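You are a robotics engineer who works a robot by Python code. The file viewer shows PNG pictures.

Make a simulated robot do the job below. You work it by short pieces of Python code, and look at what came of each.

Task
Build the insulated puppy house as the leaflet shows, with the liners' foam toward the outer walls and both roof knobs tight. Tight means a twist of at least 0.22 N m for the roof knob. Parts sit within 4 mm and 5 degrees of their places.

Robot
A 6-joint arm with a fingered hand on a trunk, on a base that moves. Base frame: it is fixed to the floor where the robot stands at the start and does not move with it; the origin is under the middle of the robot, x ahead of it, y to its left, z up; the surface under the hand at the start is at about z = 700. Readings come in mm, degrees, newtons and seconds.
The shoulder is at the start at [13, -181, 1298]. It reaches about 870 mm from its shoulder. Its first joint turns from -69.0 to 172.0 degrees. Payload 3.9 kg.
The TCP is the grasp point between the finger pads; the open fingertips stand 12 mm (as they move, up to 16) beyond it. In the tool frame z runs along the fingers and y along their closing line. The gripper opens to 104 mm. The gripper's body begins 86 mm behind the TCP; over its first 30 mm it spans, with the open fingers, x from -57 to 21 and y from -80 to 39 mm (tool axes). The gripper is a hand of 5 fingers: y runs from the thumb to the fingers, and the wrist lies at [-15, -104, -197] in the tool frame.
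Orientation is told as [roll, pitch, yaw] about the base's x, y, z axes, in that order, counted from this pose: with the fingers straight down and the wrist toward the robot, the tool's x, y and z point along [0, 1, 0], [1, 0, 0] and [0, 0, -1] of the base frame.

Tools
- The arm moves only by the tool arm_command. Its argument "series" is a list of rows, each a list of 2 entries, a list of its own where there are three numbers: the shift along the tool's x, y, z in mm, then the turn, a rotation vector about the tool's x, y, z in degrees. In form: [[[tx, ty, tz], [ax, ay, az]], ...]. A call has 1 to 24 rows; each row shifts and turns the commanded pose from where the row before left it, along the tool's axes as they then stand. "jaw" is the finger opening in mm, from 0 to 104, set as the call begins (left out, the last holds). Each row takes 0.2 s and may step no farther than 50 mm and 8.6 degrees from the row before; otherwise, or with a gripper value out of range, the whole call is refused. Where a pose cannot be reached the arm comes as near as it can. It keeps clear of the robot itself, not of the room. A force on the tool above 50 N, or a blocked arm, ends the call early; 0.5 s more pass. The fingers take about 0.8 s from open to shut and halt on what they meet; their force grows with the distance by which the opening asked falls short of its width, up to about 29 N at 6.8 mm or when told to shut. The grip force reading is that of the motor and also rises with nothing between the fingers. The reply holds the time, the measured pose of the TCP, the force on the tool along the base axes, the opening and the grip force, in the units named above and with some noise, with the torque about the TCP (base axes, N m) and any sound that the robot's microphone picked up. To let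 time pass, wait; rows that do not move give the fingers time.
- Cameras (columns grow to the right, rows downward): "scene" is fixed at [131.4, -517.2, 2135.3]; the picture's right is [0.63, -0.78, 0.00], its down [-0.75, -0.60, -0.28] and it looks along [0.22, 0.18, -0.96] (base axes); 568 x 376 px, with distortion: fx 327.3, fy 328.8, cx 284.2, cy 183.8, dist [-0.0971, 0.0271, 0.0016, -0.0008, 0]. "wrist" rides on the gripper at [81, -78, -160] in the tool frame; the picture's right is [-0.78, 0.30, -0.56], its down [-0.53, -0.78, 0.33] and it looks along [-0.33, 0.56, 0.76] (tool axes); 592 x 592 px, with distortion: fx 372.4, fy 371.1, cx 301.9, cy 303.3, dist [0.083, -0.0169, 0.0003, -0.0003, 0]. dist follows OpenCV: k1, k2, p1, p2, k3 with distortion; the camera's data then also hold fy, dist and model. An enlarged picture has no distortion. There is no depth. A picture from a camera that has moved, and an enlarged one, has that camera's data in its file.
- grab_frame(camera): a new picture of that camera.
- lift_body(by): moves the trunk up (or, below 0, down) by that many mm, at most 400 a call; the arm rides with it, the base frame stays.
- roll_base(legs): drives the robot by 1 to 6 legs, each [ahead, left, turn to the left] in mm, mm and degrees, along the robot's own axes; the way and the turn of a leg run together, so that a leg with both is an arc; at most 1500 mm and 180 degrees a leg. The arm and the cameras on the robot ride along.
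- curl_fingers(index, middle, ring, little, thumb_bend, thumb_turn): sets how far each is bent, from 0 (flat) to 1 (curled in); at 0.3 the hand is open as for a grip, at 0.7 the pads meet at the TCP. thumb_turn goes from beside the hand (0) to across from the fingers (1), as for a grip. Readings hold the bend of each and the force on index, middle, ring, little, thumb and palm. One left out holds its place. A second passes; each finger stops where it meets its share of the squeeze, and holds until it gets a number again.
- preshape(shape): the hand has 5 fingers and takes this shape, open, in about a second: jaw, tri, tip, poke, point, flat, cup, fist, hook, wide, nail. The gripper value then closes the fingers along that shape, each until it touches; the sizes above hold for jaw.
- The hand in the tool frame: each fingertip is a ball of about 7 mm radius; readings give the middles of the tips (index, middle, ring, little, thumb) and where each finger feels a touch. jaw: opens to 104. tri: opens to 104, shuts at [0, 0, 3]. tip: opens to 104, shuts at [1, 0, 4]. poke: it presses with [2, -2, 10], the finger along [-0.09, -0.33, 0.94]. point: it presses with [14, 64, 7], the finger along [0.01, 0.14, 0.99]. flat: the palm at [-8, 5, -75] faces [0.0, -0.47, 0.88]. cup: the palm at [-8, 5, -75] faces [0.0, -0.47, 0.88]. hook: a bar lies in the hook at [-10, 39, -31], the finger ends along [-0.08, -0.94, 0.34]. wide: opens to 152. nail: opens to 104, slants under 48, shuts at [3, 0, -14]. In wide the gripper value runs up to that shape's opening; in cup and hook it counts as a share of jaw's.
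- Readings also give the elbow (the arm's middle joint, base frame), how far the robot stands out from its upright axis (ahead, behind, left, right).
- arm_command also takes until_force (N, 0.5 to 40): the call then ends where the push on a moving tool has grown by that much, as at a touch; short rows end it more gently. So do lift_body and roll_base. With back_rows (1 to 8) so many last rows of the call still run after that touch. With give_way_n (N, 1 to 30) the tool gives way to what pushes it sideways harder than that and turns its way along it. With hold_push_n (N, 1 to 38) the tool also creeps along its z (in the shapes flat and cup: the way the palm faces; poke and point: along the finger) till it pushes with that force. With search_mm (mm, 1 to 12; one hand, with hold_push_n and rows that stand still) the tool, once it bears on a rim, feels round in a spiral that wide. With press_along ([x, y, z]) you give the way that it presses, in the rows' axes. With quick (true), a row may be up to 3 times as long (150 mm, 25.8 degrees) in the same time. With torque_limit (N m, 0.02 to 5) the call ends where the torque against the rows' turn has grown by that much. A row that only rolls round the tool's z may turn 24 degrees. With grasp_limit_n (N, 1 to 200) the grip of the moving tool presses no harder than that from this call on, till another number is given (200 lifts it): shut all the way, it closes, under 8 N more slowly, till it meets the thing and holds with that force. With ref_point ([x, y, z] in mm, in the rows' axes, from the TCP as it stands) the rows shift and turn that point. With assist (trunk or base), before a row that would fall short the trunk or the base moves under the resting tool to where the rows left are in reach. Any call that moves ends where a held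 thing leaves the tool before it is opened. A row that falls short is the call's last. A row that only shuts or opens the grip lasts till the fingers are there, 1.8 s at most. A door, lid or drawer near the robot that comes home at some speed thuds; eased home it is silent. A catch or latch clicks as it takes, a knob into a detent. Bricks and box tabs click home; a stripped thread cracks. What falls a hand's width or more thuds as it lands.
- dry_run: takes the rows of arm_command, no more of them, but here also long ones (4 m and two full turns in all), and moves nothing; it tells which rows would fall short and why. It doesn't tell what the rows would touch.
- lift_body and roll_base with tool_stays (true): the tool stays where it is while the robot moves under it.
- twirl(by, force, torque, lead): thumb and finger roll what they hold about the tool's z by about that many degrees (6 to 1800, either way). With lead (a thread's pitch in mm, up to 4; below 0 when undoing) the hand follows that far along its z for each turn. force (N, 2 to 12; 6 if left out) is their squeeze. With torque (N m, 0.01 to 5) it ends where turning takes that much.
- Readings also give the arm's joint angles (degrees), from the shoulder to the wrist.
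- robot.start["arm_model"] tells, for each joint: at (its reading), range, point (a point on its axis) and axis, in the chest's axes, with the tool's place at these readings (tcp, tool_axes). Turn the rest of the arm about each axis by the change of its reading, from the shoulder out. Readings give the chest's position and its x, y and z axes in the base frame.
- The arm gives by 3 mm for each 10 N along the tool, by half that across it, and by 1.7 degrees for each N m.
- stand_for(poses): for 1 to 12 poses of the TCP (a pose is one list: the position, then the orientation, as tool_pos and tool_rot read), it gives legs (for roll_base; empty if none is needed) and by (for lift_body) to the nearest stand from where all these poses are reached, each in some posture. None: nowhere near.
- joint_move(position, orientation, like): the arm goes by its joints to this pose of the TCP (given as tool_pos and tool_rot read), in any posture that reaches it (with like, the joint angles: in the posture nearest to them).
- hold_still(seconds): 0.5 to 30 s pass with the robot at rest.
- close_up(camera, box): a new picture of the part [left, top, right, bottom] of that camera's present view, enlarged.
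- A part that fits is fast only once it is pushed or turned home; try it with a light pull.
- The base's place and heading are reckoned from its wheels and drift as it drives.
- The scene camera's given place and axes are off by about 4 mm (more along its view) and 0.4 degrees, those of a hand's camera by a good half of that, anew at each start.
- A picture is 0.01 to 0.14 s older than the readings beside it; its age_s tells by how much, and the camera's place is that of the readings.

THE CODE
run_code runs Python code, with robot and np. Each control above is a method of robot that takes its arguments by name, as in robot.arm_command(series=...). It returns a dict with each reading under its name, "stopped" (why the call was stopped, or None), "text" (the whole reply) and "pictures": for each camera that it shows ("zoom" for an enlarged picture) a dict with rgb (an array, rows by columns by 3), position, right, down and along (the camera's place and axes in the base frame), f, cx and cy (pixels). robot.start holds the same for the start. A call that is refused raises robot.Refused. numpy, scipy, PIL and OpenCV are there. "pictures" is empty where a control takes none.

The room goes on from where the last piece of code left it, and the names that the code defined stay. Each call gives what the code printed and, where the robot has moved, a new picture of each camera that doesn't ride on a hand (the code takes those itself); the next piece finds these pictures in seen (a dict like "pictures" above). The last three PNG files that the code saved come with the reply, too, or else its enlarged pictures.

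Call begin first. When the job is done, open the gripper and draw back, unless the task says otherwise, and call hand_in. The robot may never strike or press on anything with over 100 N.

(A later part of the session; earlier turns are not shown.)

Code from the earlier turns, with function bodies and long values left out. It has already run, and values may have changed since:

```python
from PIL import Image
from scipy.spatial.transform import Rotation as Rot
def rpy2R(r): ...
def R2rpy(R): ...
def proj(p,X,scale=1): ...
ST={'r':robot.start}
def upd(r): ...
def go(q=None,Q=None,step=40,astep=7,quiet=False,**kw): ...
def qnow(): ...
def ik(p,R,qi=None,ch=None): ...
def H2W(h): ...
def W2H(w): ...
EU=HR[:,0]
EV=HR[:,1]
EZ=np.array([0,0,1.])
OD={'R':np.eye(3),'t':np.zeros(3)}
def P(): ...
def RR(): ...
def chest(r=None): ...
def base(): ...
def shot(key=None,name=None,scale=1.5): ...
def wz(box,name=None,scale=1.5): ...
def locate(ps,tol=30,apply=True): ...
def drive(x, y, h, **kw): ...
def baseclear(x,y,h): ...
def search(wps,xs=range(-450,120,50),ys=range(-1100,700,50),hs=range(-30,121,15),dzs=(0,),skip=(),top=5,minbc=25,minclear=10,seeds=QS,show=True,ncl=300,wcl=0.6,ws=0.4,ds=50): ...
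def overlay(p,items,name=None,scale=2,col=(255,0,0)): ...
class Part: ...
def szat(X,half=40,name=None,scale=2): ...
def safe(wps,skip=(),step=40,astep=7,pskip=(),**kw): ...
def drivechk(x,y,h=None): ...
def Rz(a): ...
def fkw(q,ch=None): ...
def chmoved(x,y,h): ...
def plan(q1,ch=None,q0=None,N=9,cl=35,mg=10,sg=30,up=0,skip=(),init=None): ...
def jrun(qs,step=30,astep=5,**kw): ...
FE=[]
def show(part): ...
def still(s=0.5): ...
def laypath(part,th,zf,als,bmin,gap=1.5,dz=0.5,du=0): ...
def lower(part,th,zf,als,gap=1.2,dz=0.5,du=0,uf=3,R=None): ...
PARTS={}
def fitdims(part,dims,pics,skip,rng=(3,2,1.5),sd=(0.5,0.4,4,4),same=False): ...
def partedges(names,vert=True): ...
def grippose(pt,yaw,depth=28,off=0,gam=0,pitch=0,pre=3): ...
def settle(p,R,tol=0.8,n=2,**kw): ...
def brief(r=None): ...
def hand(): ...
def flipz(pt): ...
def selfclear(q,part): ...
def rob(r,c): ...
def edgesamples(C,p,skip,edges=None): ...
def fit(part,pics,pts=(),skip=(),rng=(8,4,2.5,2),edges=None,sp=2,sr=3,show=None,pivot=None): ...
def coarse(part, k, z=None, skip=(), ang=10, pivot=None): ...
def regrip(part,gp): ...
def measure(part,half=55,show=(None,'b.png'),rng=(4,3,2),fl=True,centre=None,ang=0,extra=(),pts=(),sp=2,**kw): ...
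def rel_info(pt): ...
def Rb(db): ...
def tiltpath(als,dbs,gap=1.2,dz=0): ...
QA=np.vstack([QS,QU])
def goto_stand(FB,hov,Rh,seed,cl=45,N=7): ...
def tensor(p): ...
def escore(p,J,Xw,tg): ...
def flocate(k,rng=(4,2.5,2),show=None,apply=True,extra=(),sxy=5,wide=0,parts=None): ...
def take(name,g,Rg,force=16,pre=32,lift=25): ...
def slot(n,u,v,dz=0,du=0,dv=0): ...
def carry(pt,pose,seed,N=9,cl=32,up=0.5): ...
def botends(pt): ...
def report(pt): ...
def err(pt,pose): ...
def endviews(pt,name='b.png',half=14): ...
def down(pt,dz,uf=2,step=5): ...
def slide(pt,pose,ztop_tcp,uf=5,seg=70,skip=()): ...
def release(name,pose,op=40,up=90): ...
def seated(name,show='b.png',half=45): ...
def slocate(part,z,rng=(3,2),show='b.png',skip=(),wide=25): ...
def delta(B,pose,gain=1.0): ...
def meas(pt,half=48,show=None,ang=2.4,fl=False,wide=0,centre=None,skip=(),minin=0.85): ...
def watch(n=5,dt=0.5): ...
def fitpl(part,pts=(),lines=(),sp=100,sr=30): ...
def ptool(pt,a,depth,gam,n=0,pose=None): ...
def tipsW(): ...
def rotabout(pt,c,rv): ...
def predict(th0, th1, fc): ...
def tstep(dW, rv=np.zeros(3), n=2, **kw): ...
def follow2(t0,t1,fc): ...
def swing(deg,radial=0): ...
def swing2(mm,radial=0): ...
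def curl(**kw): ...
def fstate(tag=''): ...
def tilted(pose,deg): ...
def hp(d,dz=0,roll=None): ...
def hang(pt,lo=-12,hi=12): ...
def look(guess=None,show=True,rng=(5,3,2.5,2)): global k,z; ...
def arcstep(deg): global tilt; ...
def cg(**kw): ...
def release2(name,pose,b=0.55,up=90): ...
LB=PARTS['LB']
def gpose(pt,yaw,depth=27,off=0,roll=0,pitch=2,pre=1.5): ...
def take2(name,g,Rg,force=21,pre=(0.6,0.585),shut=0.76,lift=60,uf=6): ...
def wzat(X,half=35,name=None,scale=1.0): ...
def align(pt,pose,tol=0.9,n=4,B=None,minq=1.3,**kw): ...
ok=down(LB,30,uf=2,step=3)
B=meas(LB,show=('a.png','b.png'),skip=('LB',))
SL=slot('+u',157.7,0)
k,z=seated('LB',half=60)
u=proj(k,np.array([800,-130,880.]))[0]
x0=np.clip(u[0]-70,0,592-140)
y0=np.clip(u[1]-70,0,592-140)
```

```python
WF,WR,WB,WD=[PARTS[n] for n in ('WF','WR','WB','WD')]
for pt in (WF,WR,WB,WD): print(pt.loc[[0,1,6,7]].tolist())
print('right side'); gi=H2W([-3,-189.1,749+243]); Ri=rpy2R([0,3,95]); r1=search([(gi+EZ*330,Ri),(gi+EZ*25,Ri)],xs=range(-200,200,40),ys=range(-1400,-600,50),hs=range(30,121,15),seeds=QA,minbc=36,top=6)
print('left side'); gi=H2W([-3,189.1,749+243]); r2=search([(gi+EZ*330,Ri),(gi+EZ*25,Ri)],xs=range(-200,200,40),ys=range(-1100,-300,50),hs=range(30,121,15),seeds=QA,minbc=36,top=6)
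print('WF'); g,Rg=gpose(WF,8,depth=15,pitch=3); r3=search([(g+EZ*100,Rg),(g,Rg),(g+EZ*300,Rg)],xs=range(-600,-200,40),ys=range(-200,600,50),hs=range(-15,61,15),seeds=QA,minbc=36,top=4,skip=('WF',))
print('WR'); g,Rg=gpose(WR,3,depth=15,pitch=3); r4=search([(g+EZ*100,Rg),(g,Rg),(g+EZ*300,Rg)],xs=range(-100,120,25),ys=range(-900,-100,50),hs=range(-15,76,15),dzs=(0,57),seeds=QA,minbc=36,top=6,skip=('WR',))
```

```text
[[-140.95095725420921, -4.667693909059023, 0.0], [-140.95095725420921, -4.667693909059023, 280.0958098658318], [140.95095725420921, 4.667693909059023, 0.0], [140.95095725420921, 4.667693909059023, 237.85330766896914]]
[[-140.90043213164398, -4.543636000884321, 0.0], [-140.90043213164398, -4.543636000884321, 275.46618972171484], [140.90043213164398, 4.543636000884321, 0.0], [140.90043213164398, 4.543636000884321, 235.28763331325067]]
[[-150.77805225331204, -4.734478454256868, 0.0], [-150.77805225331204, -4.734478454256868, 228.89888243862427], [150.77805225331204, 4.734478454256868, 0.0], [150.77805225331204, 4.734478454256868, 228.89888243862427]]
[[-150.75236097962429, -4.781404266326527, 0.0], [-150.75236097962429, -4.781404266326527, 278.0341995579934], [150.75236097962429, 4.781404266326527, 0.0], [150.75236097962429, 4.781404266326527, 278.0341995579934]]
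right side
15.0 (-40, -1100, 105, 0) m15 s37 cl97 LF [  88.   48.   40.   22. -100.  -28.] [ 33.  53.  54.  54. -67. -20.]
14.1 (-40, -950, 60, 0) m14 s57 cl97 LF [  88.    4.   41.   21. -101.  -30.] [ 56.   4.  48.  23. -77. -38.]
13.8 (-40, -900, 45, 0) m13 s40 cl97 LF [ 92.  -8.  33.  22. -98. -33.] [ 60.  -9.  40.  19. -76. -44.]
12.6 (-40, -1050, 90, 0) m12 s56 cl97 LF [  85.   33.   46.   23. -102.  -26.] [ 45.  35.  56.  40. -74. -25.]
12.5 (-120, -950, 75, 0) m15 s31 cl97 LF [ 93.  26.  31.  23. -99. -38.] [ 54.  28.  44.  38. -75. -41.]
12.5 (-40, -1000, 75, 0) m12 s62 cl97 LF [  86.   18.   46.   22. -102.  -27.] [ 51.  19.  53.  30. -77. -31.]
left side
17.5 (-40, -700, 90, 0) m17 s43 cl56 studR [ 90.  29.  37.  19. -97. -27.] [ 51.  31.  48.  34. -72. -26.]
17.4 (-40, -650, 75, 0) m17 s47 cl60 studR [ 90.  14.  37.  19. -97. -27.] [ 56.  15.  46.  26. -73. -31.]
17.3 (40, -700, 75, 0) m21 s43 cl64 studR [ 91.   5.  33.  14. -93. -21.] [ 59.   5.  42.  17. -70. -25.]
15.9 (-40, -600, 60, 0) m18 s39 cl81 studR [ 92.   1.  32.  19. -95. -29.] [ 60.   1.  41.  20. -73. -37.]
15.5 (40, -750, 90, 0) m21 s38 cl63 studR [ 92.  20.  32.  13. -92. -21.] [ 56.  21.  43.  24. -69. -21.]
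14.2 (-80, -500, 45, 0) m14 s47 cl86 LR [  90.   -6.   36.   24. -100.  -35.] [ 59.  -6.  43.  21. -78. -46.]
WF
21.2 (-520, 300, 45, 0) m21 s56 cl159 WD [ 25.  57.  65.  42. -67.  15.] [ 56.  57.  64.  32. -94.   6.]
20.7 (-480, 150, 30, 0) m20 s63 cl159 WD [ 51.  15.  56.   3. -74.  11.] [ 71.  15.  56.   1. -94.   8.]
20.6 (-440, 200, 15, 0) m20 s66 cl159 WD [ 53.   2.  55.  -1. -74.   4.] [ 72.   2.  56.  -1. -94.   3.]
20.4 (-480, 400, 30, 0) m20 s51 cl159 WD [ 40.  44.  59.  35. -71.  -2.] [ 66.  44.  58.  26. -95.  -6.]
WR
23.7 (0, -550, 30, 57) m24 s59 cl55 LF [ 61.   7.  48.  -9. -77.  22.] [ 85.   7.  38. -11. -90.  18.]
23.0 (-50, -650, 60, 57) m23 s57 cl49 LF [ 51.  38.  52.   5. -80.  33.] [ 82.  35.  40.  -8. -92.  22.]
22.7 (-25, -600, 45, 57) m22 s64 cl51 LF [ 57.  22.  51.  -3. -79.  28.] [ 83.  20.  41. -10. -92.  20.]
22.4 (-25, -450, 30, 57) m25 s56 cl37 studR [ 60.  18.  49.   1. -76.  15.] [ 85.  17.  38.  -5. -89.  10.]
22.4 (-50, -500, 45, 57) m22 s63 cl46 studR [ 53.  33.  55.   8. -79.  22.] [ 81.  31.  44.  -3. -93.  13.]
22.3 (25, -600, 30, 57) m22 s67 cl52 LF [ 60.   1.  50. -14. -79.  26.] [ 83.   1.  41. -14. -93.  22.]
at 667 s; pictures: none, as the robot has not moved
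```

```python
r=safe([(P()+EZ*110-EU*30,None)],step=35)
g,Rg=gpose(WR,3,depth=15,pitch=3,pre=2.5,off=0)
FB=(-5,-550,30); print(baseclear(*FB))
goto_stand(FB,g+EZ*230-EU*20,Rg,[85,7,38,-11,-90,18])
upd(robot.lift_body(by=-57)); brief(); print(chest()[0],qnow())
still(); k=shot(); locate([k]); flocate(k,wide=12,show='a.png'); print(base())
```

```text
check: margin 18 err 0 sig 79 dq 4 arm 135 LB 33  q [ 66.   2.  62.   2. -97.   7.]
t 668.6 W [ 604.4 -277.  1192. ] H [ 129.2    1.2 1192. ] rpy [3.6 7.1 8. ] F [-0.5 -0.2  0.2] M [-0.01, -0.01, 0.01] open 37.8 g 0.1  
70.02098733381263
hover q [ 64.5   7.9  55.5  -8.1 -88.   18.8] 0.04154018499515396
  check: margin 18 err 0 sig 96 dq 2 arm 141 studR 8  q [ 65.   8.  55.  -8. -88.  19.]
t 670.5 W [ 640.2 -371.9 1168.4] H [ 159.7  -95.4 1168.4] rpy [  0.4   3.1 -12.7] F [-0.3  0.2 -0.3] M [0.03, -0.02, 0.03] open 37.8 g 0.0  
drive: arm 97 studR 8 part 1000000000  base 70
t 674.3 W [ 757.3 -502.7 1169.7] H [ 269.5 -232.5 1169.7] rpy [0.5 3.1 3.2] F [0.4 0.6 0.1] M [0.04, -0.01, 0.01] open 37.8 g 0.0  
base [  -1.8 -544.7   30.1] stands out [731.0, 310.0, 284.0, 414.0]
t 675.7 W [ 757.5 -501.7 1112.9] H [ 269.8 -231.5 1112.9] rpy [0.5 3.1 3.1] F [-0.4 -0.1  0.2] M [-0.01, 0.01, -0.02] open 37.8 g 0.1  
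[ -19.7 -558.5 1293.8] [ 64.5   8.   56.9  -7.8 -88.8  19. ]
matches [0]
too few
  wide [31.7 -7.  -4.   0.   7.9]
  flocate: shift [-6.8 -3.1] yaw -0.20 dz -0.2 n 80 / 81 res 0.24
[  -9.1 -545.4   29.8]
at 676 s; pictures: scene, a.png
```

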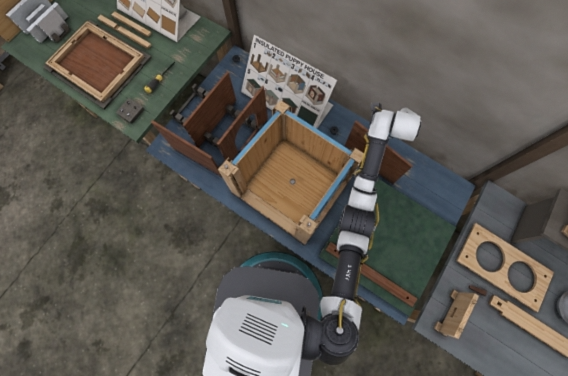

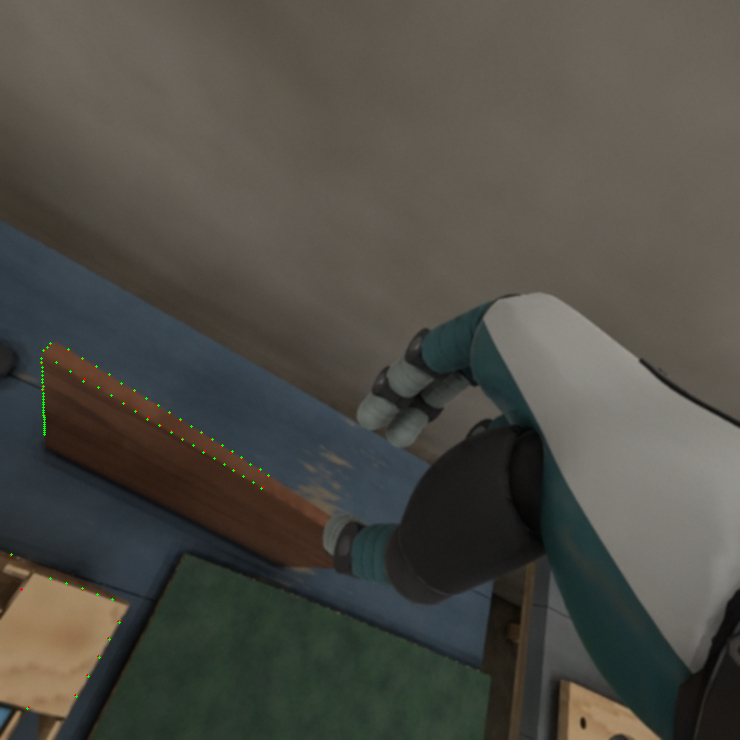

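```python
def gpose(pt,yaw,depth=27,off=0,roll=0,pitch=2,pre=1.5):
    g,Rg=grippose(pt,yaw,depth=depth,off=off,pre=0); Rg=rpy2R([roll,pitch,R2rpy(Rg)[2]+pre]); return g+Rg[:,0]*3.5,Rg
g,Rg=gpose(WR,3,depth=16,pitch=3,pre=2,off=3.6)
cg(index=0.52,middle=0.52,thumb_bend=0.51)
r=safe([(g+EZ*55,Rg)],step=20); settle(g+EZ*55,Rg)
still(); k=shot(); flocate(k); z=szat(WR.c().mean(0),45)
A=Part(WR.loc,WR.R,WR.t); fit(A,[k,z],rng=(4,2.5,2),sp=2,sr=1,skip=('WR',),pivot=WR.c().mean(0),show=('a.png','b.png')); print(A.c().round(1)[[0,1,6,7]],WR.c().round(1)[[0,1,6,7]])
```

```text
curl [0.52, 0.52, 0.97, 0.96, 0.52, 1.0] ff [0.1, 0.0, 0.0, 0.1, 0.0, 0.0] open 47.4 F [ 0.5  0.3 -0.4] 
  check: margin 26 err 0 sig 70 dq 5 arm 59 WR 32  q [ 60.   8.  42.  -9. -70.  23.]
t 678.7 W [ 769.4 -495.9  993.6] H [ 282.  -226.3  993.6] rpy [0.  3.1 2.7] F [0.1 0.5 0.4] M [-0.02, 0.01, 0.01] open 47.4 g 0.1  
  flocate: shift [1.8 0.3] yaw -0.05 dz -0.1 n 94 / 98 res 0.19
  fit: d [-0.2  0.1  0.8] rot [0.01, -0.08, -0.11] n ['98/99', '96/101'] res 0.12 inl 0.97
[[ 763.2 -362.6  700.8]
 [ 762.8 -362.6  976.3]
 [ 775.2 -644.3  700.8]
 [ 774.8 -644.3  936.1]] [[ 763.  -362.7  700. ]
 [ 763.  -362.7  975.5]
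 [ 775.5 -644.4  700. ]
 [ 775.5 -644.4  935.3]]
at 680 s; pictures: scene, a.png, b.png
```

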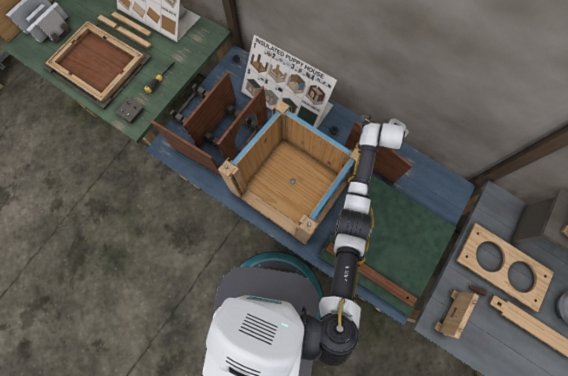

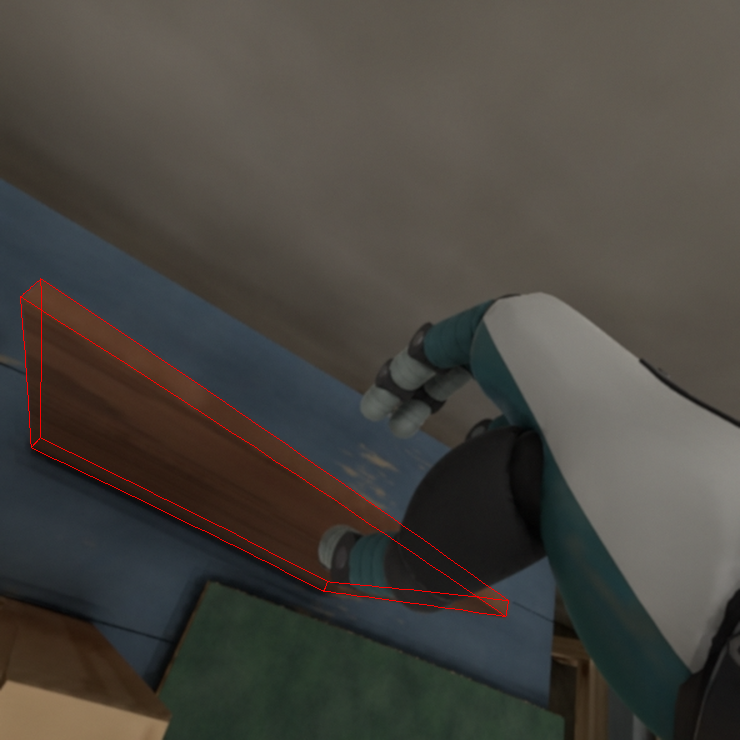

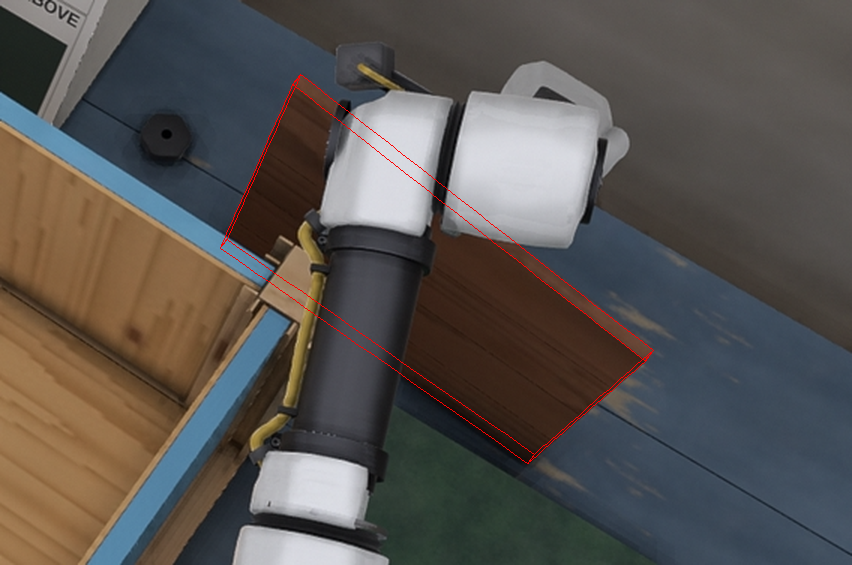

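```python
take2('WR',g,Rg,force=21,pre=(0.625,0.62),shut=0.8,lift=40,uf=10)
print(ST['r']['fingertips'])
B=meas(WR,show=('a.png','b.png'),skip=('WR',))
```

```text
check: margin 30 err 0 sig 56 dq 3 arm 41 postBR 28  q [ 58.   7.  35.  -9. -61.  24.]
t 683.4 W [ 770.9 -497.1  940. ] H [ 283.3 -227.6  940. ] rpy [0.  3.1 2.7] F [0.  0.  0.5] M [0.02, -0.05, 0.01] open 47.4 g 0.0  
  curl [0.62, 0.62, 0.97, 0.96, 0.62, 1.0] ff [0.0, 0.0, 0.1, 0.0, 0.1, 0.0] open 21.2 F [ 0.3  0.6 -0.8] 
  curl [0.67, 0.69, 0.97, 0.96, 0.68, 1.0] ff [9.9, 8.6, 0.0, 0.1, 18.4, 0.0] open 5.2 F [ 0.5  0.1 -0.5] 
  open 5.2 g 18.2 ff [9.9, 8.5, 0.0, 0.0, 18.2, 0.1] touch [[6.7, 8.5, 2.7], [-10.6, 7.0, 0.5], None, None, [1.1, -2.6, 0.4]]
  check: margin 30 err 0 sig 56 dq 4 arm 40 postBR 28 part 21 roof q [ 59.   7.  41.  -9. -68.  23.]
t 690.4 W [ 768.3 -495.   980.8] H [ 280.9 -225.4  980.8] rpy [-0.3  3.2  2.8] F [-0.  -0.2 -3.1] M [0.04, 0.01, -0.01] open 5.3 g 18.6  
  open 5.3 g 18.6 ff [10.0, 8.4, 0.0, 0.0, 18.2, 0.0] touch [[7.2, 9.3, 3.5], [-10.5, 7.6, 1.0], None, None, [1.4, -2.7, 1.8]]
[[7.2, 13.3, 2.9], [-9.2, 12.2, 1.1], [-23.9, -12.8, -58.8], [-35.3, -8.0, -62.0], [2.0, -6.9, 1.1]]
  q [0.62, 0.93] slip [ 0.6  1.3 -2.6] scene-hand [0.4 1.  0.2] | ends [286.1 -90.6 742.6] [ 262.1 -371.4  741.8] lean [ 1.9 -0.3]
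at 691 s; pictures: scene, a.png, b.png
```

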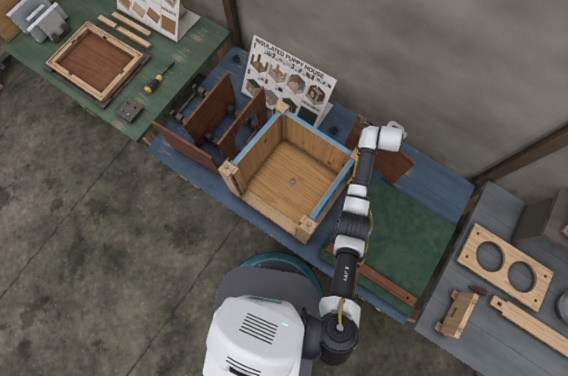

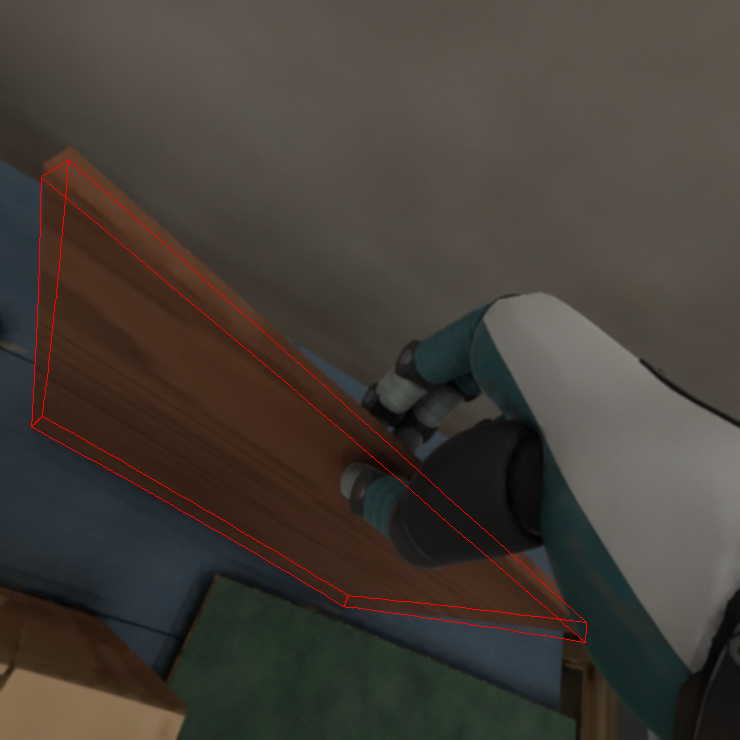

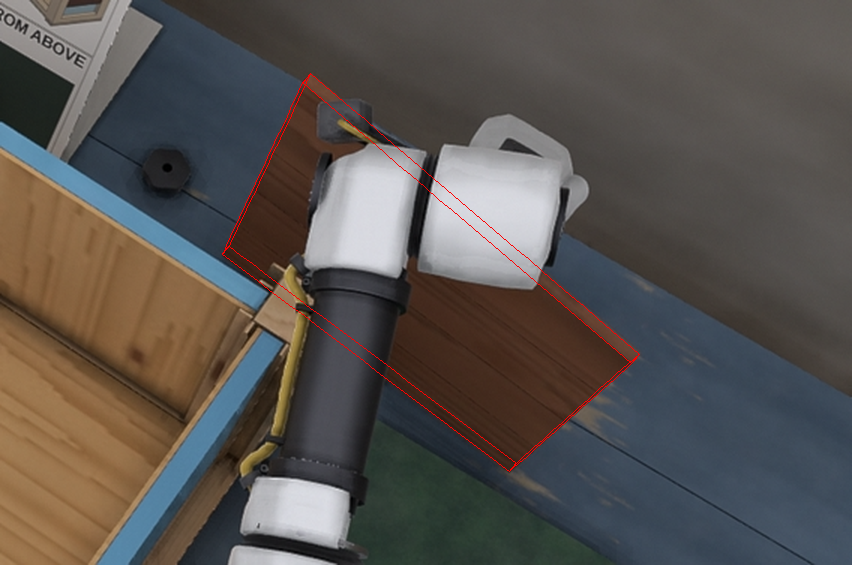

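```python
def recentre(pt):
    t=tipsW(); m=((t[0]+t[1])/2+t[4])/2; d=(m-pt.t)@pt.R[:,1]; pt.t=pt.t+pt.R[:,1]*d; pt.attach(); print('  recentre %.1f'%d)
def hfit(pt,name,show='a.png'):
    recentre(pt); k=shot(); coarse(pt,k,None,skip=(name,),ang=3.2); fit(pt,[k],rng=(3,2,2),sp=1.2,sr=3,skip=(name,),show=(show,)); pt.attach(); print('  gp',(P()-pt.t)@pt.R)
hfit(WR,'WR')
B=meas(WR,show=('a.png','b.png'),skip=('WR',))
```

```text
recentre 2.2
  coarse [-0.   0.8 -0. ] score 23 (median 6)
  fit: d [0.9 1.3 1.2] rot [-0.25, -0.07, 0.2] n ['91/92'] res 0.11 inl 0.99
  gp [ -6.2  -3.6 238.4]
  q [0.99, 0.96] slip [-0.   0.3 -0.2] scene-hand [-1.2 -0.4 -0. ] | ends [284.8 -90.2 742.8] [ 260.2 -371.   742.2] lean [ 2.4 -0.3]
at 691 s; pictures: scene, a.png, b.png
```

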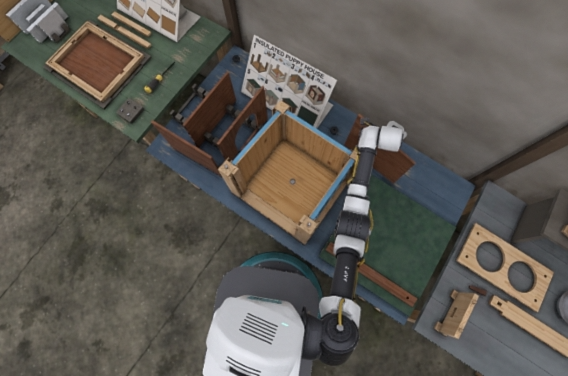

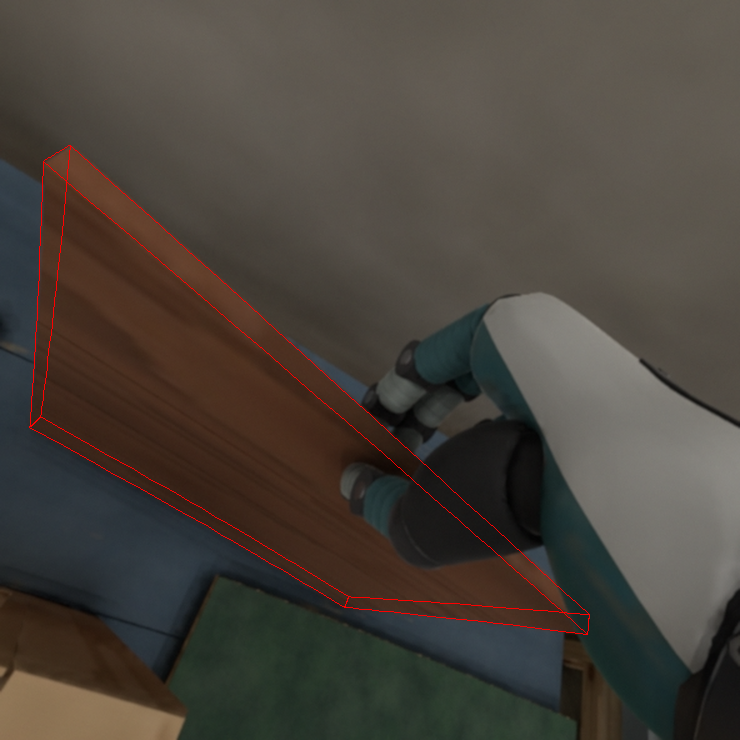

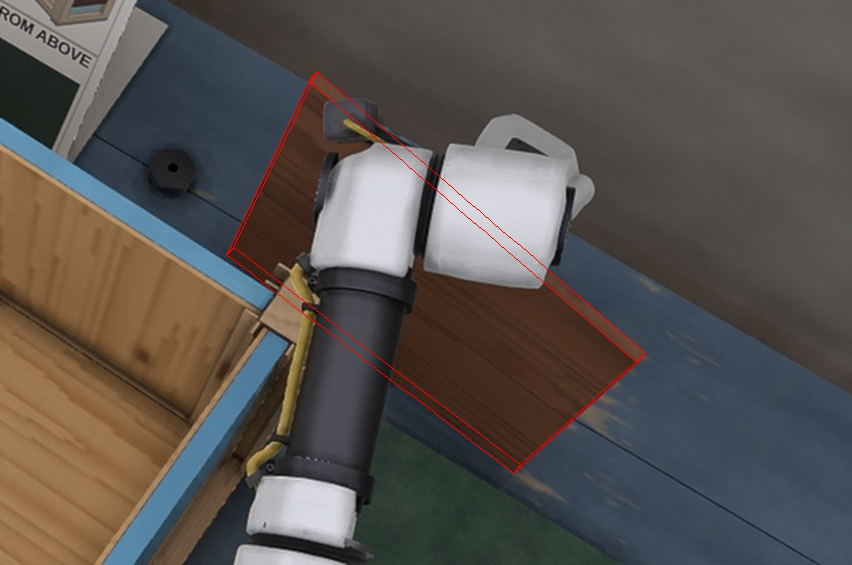

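```python
r=safe([(P()+EZ*140,None)],step=20)
upd(robot.lift_body(by=57)); WR.follow(); brief()
r=safe([(np.r_[P()[:2]-EU[:2]*50,1328],None)],step=20)
FB=(-30,-640,70); print(baseclear(*FB))
hov,Rh=WR.tool_for(*slot('+v',5,175,340)); ch=chmoved(*FB); qh,e=ik(hov,Rh,np.array([90,14,37,19,-97,-27.]),ch); print(qh,e,R2rpy(Rh)); assert e<1
qs=plan(qh,N=7,cl=35,up=0.6); print('self',min(round(selfclear(q,WR)) for q in qs),'tilt',max(np.degrees(np.arccos((fkw(q)[1]@WR.rel[0])[2,2])) for q in qs))
jrun(qs,step=30,astep=4); hand()
assert drivechk(*FB)>20; drive(*FB); WR.follow(); hand()
z=szat(WR.c().mean(0),60); slocate(WR,z,wide=25,skip=('WR',))
```

```text
check: margin 30 err 0 sig 70 dq 3 arm 58 postBR 29 part 16 roof q [ 70.   7.  47.  -9. -85.  19.]
t 693.2 W [ 768.7 -495.9 1120. ] H [ 281.3 -226.3 1120. ] rpy [-0.2  3.1  2.7] F [ 0.   0.3 -3.8] M [0.03, 0.0, 0.02] open 5.2 g 18.6  
t 694.6 W [ 768.4 -494.6 1174.6] H [ 281.  -225.  1174.6] rpy [-0.2  3.1  2.7] F [-0.  -0.4 -4.4] M [0.0, -0.03, 0.02] open 5.3 g 17.8  
  check: margin 11 err 0 sig 79 dq 4 arm 160 studR 8 part 64 postBR q [  80.    6.   56.  -12. -104.   16.]
t 697.4 W [ 717.6 -500.3 1329.9] H [ 230.  -227.9 1329.9] rpy [-0.3  3.1  2.7] F [ 0.   0.8 -3.3] M [0.03, -0.03, 0.01] open 5.3 g 18.6  
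102.64286286621751
[  84.4   11.1   50.8   22.9 -103.8  -26.8] 0.003610078322532216 [-0.6  0.9 97.8]
self 67 tilt 0.46862758027673357
  check: margin 11 err 0 sig 74 dq 3 arm 217 studR 8 part 65 LF q [  84.   12.   51.   23. -104.  -27.]
t 701.0 W [ 711.9 -466.1 1323.8] H [ 226.2 -193.4 1323.8] rpy [-0.3  0.5 57.3] F [ 0.5  1.6 -3.6] M [0.03, 0.0, -0.02] open 5.3 g 17.8  
  open 5.3 g 17.8 ff [10.0, 8.4, 0.1, 0.0, 18.3, 0.0] touch [[8.1, 8.9, 3.3], [-9.9, 6.7, 0.7], None, None, [1.1, -2.1, 0.6]]
drive: arm 217 studR 8 part 37 studL base 72
t 704.4 W [ 473.7 -120.9 1324.5] H [   7.1  164.2 1324.5] rpy [-0.2  0.7 97.4] F [ 0.4  0.1 -4. ] M [0.01, 0.02, 0.02] open 5.2 g 17.7  
base [ -26.4 -641.2   69.8] stands out [717.0, 304.0, 296.0, 396.0]
  open 5.2 g 17.7 ff [10.0, 8.1, 0.0, 0.0, 18.1, 0.0] touch [[7.7, 8.6, 3.2], [-11.2, 6.8, 1.1], None, None, [1.0, -1.0, 0.6]]
  wide [37.8 -5.  -5.   0.  11.1]
  fit: d [-1.6 -1.   0. ] rot [-0.08, -0.01, -0.31] n ['80/118'] res 0.62 inl 0.74
  base now [ -35.8 -644.6   69.5]
at 704 s; pictures: scene, b.png
```

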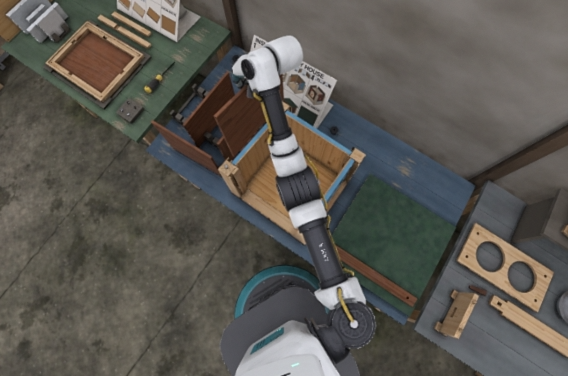

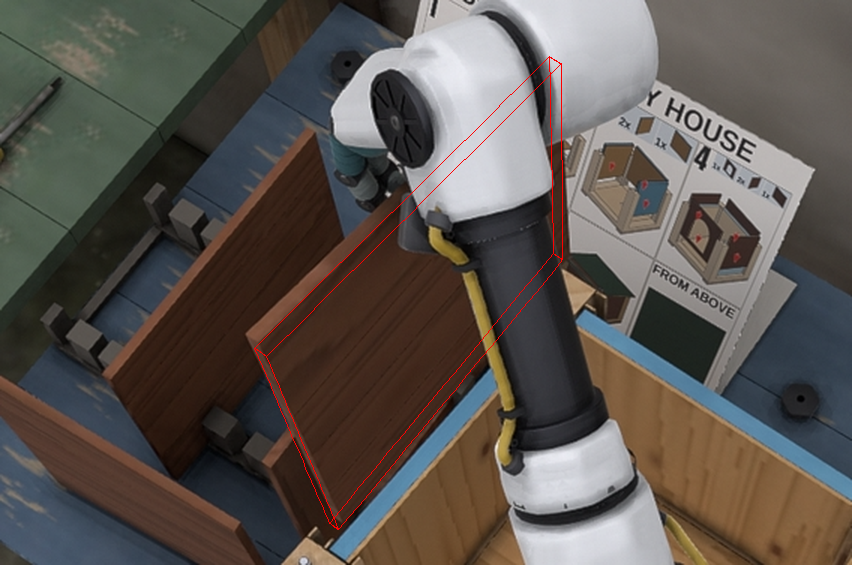

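```python
still(); hfit(WR,'WR'); k=shot(); flocate(k,wide=16,show='c.png'); WR.follow()
B=meas(WR,show=('a.png','b.png'),skip=('WR',),wide=6)
```

```text
recentre -0.1
  coarse [-0.8 -0.  -1.6] score 28 (median 9)
  fit: d [0.3 0.5 0.3] rot [-0.58, -0.37, 0.22] n ['101/102'] res 0.09 inl 0.99
  gp [ -6.6  -3.5 238.6]
  wide [26.7 -4.   0.   0.  16.9]
  flocate: shift [-2.8 -0.1] yaw -0.05 dz -0.2 n 69 / 75 res 0.47
  q [0.96, 0.92] slip [-0.6  0.1 -0.1] scene-hand [5.9 6.9 0. ] | ends [-132.1  166.4 1087.3] [ 149.5  156.  1085.4] lean [0.4 2. ]
at 705 s; pictures: scene, c.png, a.png, b.png
```

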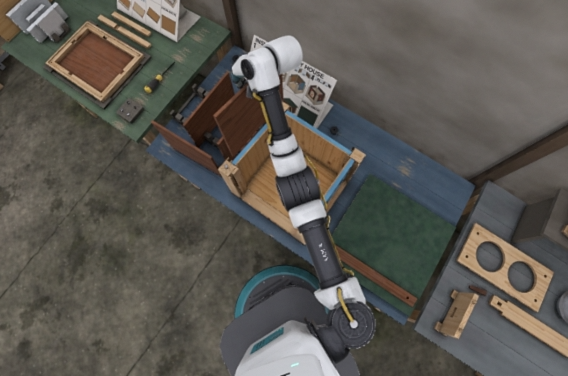

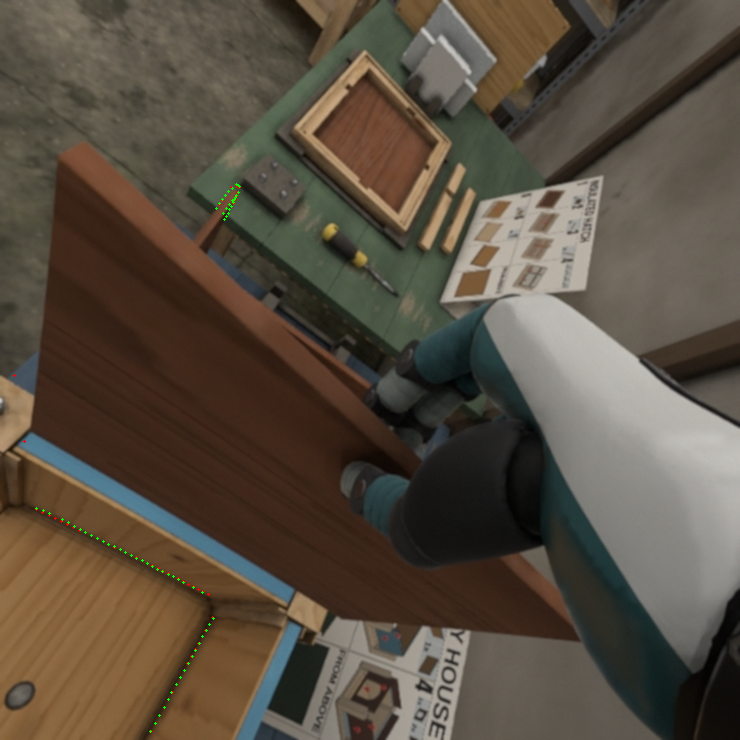

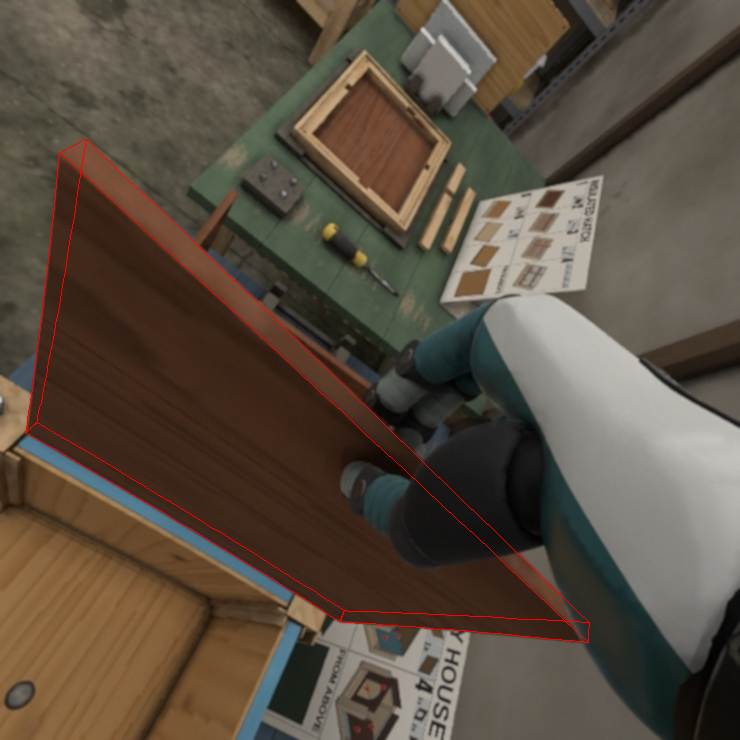

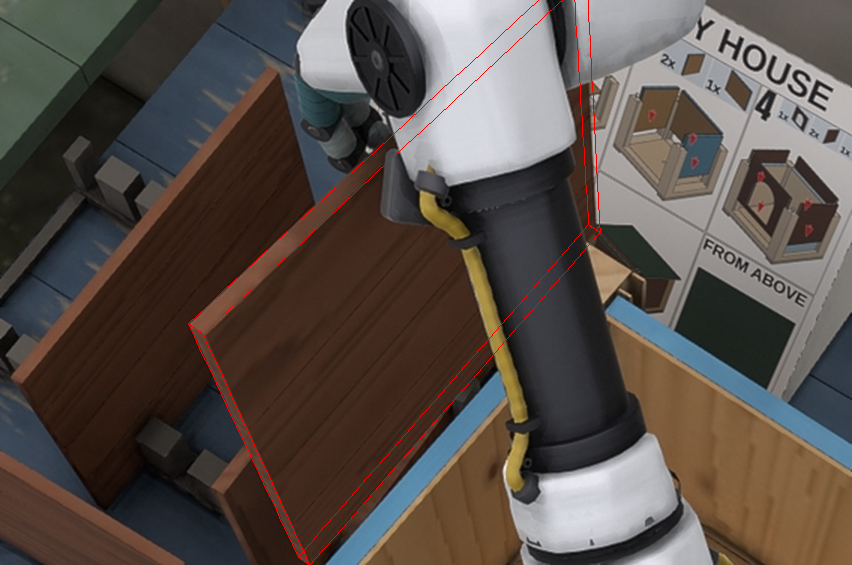

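```python
print(np.array(FE).round().tolist())
def odshift(B,pt):
    d=B.c().mean(0)-pt.c().mean(0); d[2]=0; OD['t']=OD['t']+d; pt.follow()
odshift(B,WR)
FE0=list(FE)
FE[:]=[e for e in FE0 if max(e[0][2],e[1][2])>760]
def addtop(name,sides=(0,1)):
    c=W2H(PARTS[name].c())
    for s in sides: FE.append((c[1+2*s].copy(),c[5+2*s].copy()))
for n in ('LR','LF','LB'): addtop(n)
k=shot(); flocate(k,apply=False,show='c.png')
r=safe([WR.tool_for(*slot('+v',0,189.1,300,du=4))],step=8,astep=1,until_force=3)
B=meas(WR,show=('a.png','b.png'),skip=('WR',),centre=H2W([0,189,1130]),half=55); hand()
```

```text
[[[-128.0, 152.0, 749.0], [128.0, 152.0, 749.0]], [[-128.0, 200.0, 749.0], [128.0, 200.0, 749.0]], [[142.0, -138.0, 749.0], [142.0, 138.0, 749.0]], [[190.0, -138.0, 749.0], [190.0, 138.0, 749.0]], [[144.0, 154.0, 986.0], [189.0, 154.0, 979.0]], [[189.0, 154.0, 979.0], [189.0, 199.0, 979.0]], [[189.0, 199.0, 979.0], [144.0, 199.0, 986.0]], [[144.0, 199.0, 986.0], [144.0, 154.0, 986.0]], [[190.0, 200.0, 755.0], [190.0, 200.0, 963.0]], [[132.0, 200.0, 755.0], [132.0, 200.0, 971.0]], [[190.0, 142.0, 755.0], [190.0, 142.0, 963.0]], [[-144.0, 154.0, 1026.0], [-189.0, 154.0, 1032.0]], [[-189.0, 154.0, 1032.0], [-189.0, 199.0, 1032.0]], [[-189.0, 199.0, 1032.0], [-144.0, 199.0, 1026.0]], [[-144.0, 199.0, 1026.0], [-144.0, 154.0, 1026.0]], [[-190.0, 200.0, 755.0], [-190.0, 200.0, 1016.0]], [[-132.0, 200.0, 755.0], [-132.0, 200.0, 1008.0]], [[-190.0, 142.0, 755.0], [-190.0, 142.0, 1016.0]], [[-128.0, -152.0, 749.0], [128.0, -152.0, 749.0]], [[-128.0, -200.0, 749.0], [128.0, -200.0, 749.0]], [[-142.0, -138.0, 749.0], [-142.0, 138.0, 749.0]], [[-190.0, -138.0, 749.0], [-190.0, 138.0, 749.0]], [[144.0, -154.0, 986.0], [189.0, -154.0, 979.0]], [[189.0, -154.0, 979.0], [189.0, -199.0, 979.0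]], [[189.0, -199.0, 979.0], [144.0, -199.0, 986.0]], [[144.0, -199.0, 986.0], [144.0, -154.0, 986.0]], [[190.0, -200.0, 755.0], [190.0, -200.0, 963.0]], [[132.0, -200.0, 755.0], [132.0, -200.0, 971.0]], [[190.0, -142.0, 755.0], [190.0, -142.0, 963.0]], [[-144.0, -154.0, 1026.0], [-189.0, -154.0, 1032.0]], [[-189.0, -154.0, 1032.0], [-189.0, -199.0, 1032.0]], [[-189.0, -199.0, 1032.0], [-144.0, -199.0, 1026.0]], [[-144.0, -199.0, 1026.0], [-144.0, -154.0, 1026.0]], [[-190.0, -200.0, 755.0], [-190.0, -200.0, 1016.0]], [[-132.0, -200.0, 755.0], [-132.0, -200.0, 1008.0]], [[-190.0, -142.0, 755.0], [-190.0, -142.0, 1016.0]]]
  flocate: shift [ 0.3 -0.2] yaw 0.33 dz 0.1 n 62 / 75 res 0.38
  check: margin 12 err 0 sig 72 dq 2 arm 198 studR 8 part 19 postFL q [ 80.  11.  51.  25. -99. -29.]
t 707.6 W [ 463.6 -101.7 1286.2] H [  -1.8  184.  1286.2] rpy [-0.5 -1.2 99.4] F [ 0.   0.3 -3.3] M [-0.02, 0.02, 0.01] open 5.2 g 18.5  
  q [0.93, 0.94] slip [-0.6  0.7 -0.2] scene-hand [-0.2  1.4  0.1] | ends [-139.7  186.7 1050.1] [ 142.1  187.5 1046.1] lean [0.8 0.6]
  open 5.2 g 18.6 ff [10.2, 8.1, 0.0, 0.0, 18.2, 0.0] touch [[7.5, 9.0, 2.4], [-9.6, 6.7, 1.6], None, None, [1.4, -0.9, 1.0]]
at 708 s; pictures: scene, c.png, a.png, b.png
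```

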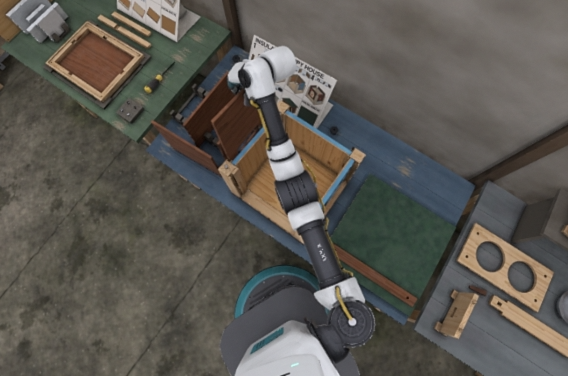

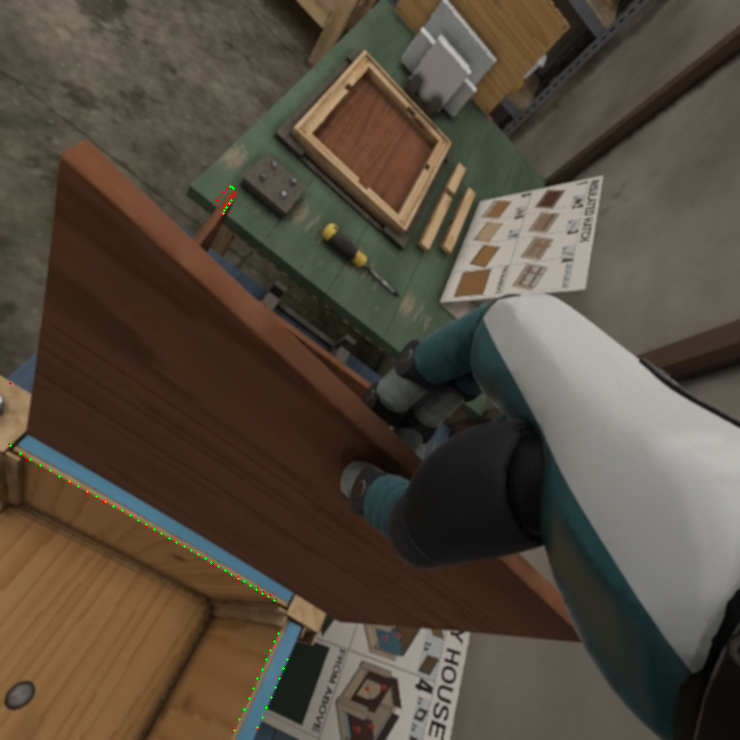

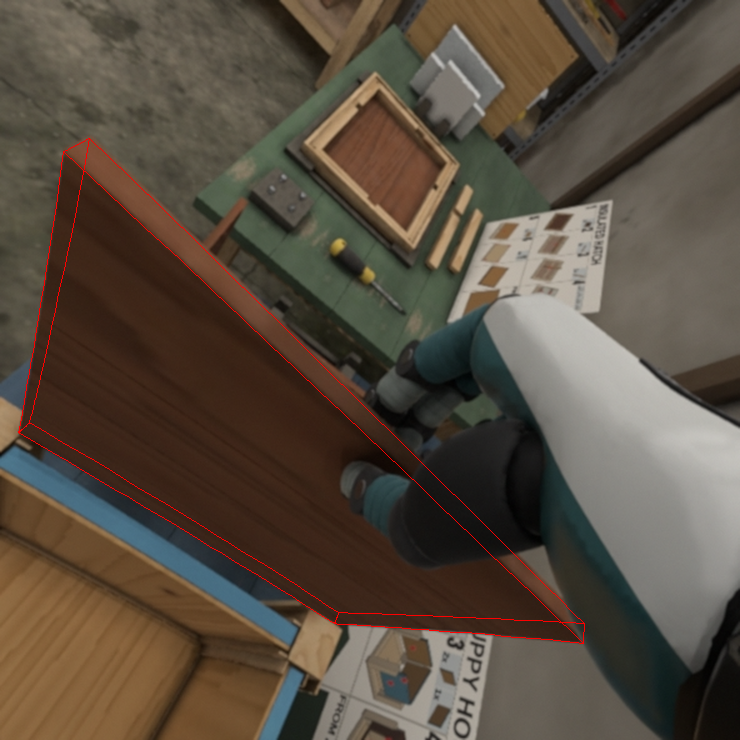

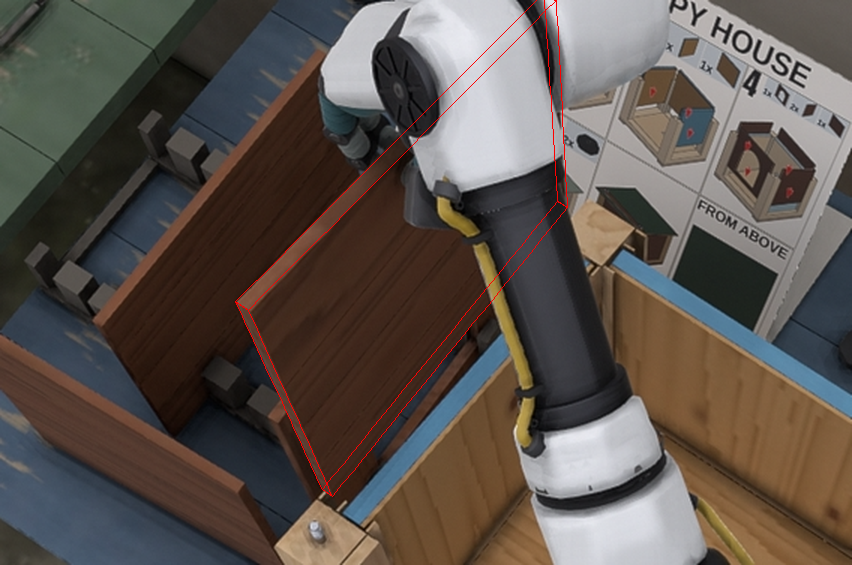

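```python
def align2(pt,pose,tol=0.9,n=5,B=None,minq=1.3,leanok=0.7,**kw):
    B=B or meas(pt,**kw)
    for i in range(n):
        e=err(B,pose)
        if B.q<minq: print('  poor fit'); break
        if e[0]<tol and e[1]<3.5: break
        g=1.0 if max(e)>6 else 0.65
        rv=Rot.from_matrix(pose[0]@B.R.T).as_rotvec(); h=np.linalg.norm(rv[:2])
        rv[:2]*=0.7 if np.degrees(h)>leanok else 0; rv[2]*=0.9
        G=Rot.from_rotvec(rv).as_matrix(); go(G@(P()-B.t)+B.t+(pose[1]-B.t)*g,G@RR(),step=4,astep=1,quiet=True)
        B=meas(pt,**kw)
    return B
kw=dict(skip=('WR',),centre=H2W([0,189,1130]),half=55)
B=align2(WR,slot('+v',0,189.1,283,du=3),B=B,**kw)
def ends(pt,B,name='a.png',half=40):
    kk=ST['k']; c=pt.c(); ims=[]
    for i in (0,4):
        if (c[i]-kk['position'])@kk['along']>50:
            u=proj(kk,c[i])[0]
            if -10<u[0]<602 and -10<u[1]<602: ims.append(np.array(overlay(wzat(c[i],half),[c],None,1)))
    if ims: Image.fromarray(np.hstack(ims)).save(name)
    c=B.c(); Image.fromarray(np.hstack([np.array(overlay(szat(c[i],10),[c],None,1)) for i in (0,4)])).save('b.png')
ends(WR,B)
```

```text
q [0.95, 0.92] slip [ 0.1 -0.1  0.1] scene-hand [0.2 0.4 0. ] | ends [-139.2  188.4 1033.8] [ 142.5  189.6 1031.7] lean [0.4 0.2]
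  q [0.96, 0.94] slip [ 0.  -0.  -0.2] scene-hand [-0.1  0.3  0. ] | ends [-136.5  191.2 1031.8] [ 145.3  189.6 1031.5] lean [ 0.1 -0.2]
  q [0.97, 0.85] slip [-0.2  0.2  0.1] scene-hand [-0.5  0.6  0. ] | ends [-138.9  188.3 1033.9] [ 142.9  189.2 1031.6] lean [ 0.5 -0.1]
  q [0.94, 0.84] slip [ 0.  -0.3  0. ] scene-hand [-0.6  0.3  0. ] | ends [-137.8  187.7 1033.1] [ 144.   188.6 1032.2] lean [0.2 0.1]
  q [0.93, 0.9] slip [ 0.2 -0.1 -0.1] scene-hand [-0.3  0.7  0. ] | ends [-137.8  190.7 1032.6] [ 144.   188.6 1031.5] lean [ 0.2 -0. ]
at 714 s; pictures: scene, a.png, b.png
```

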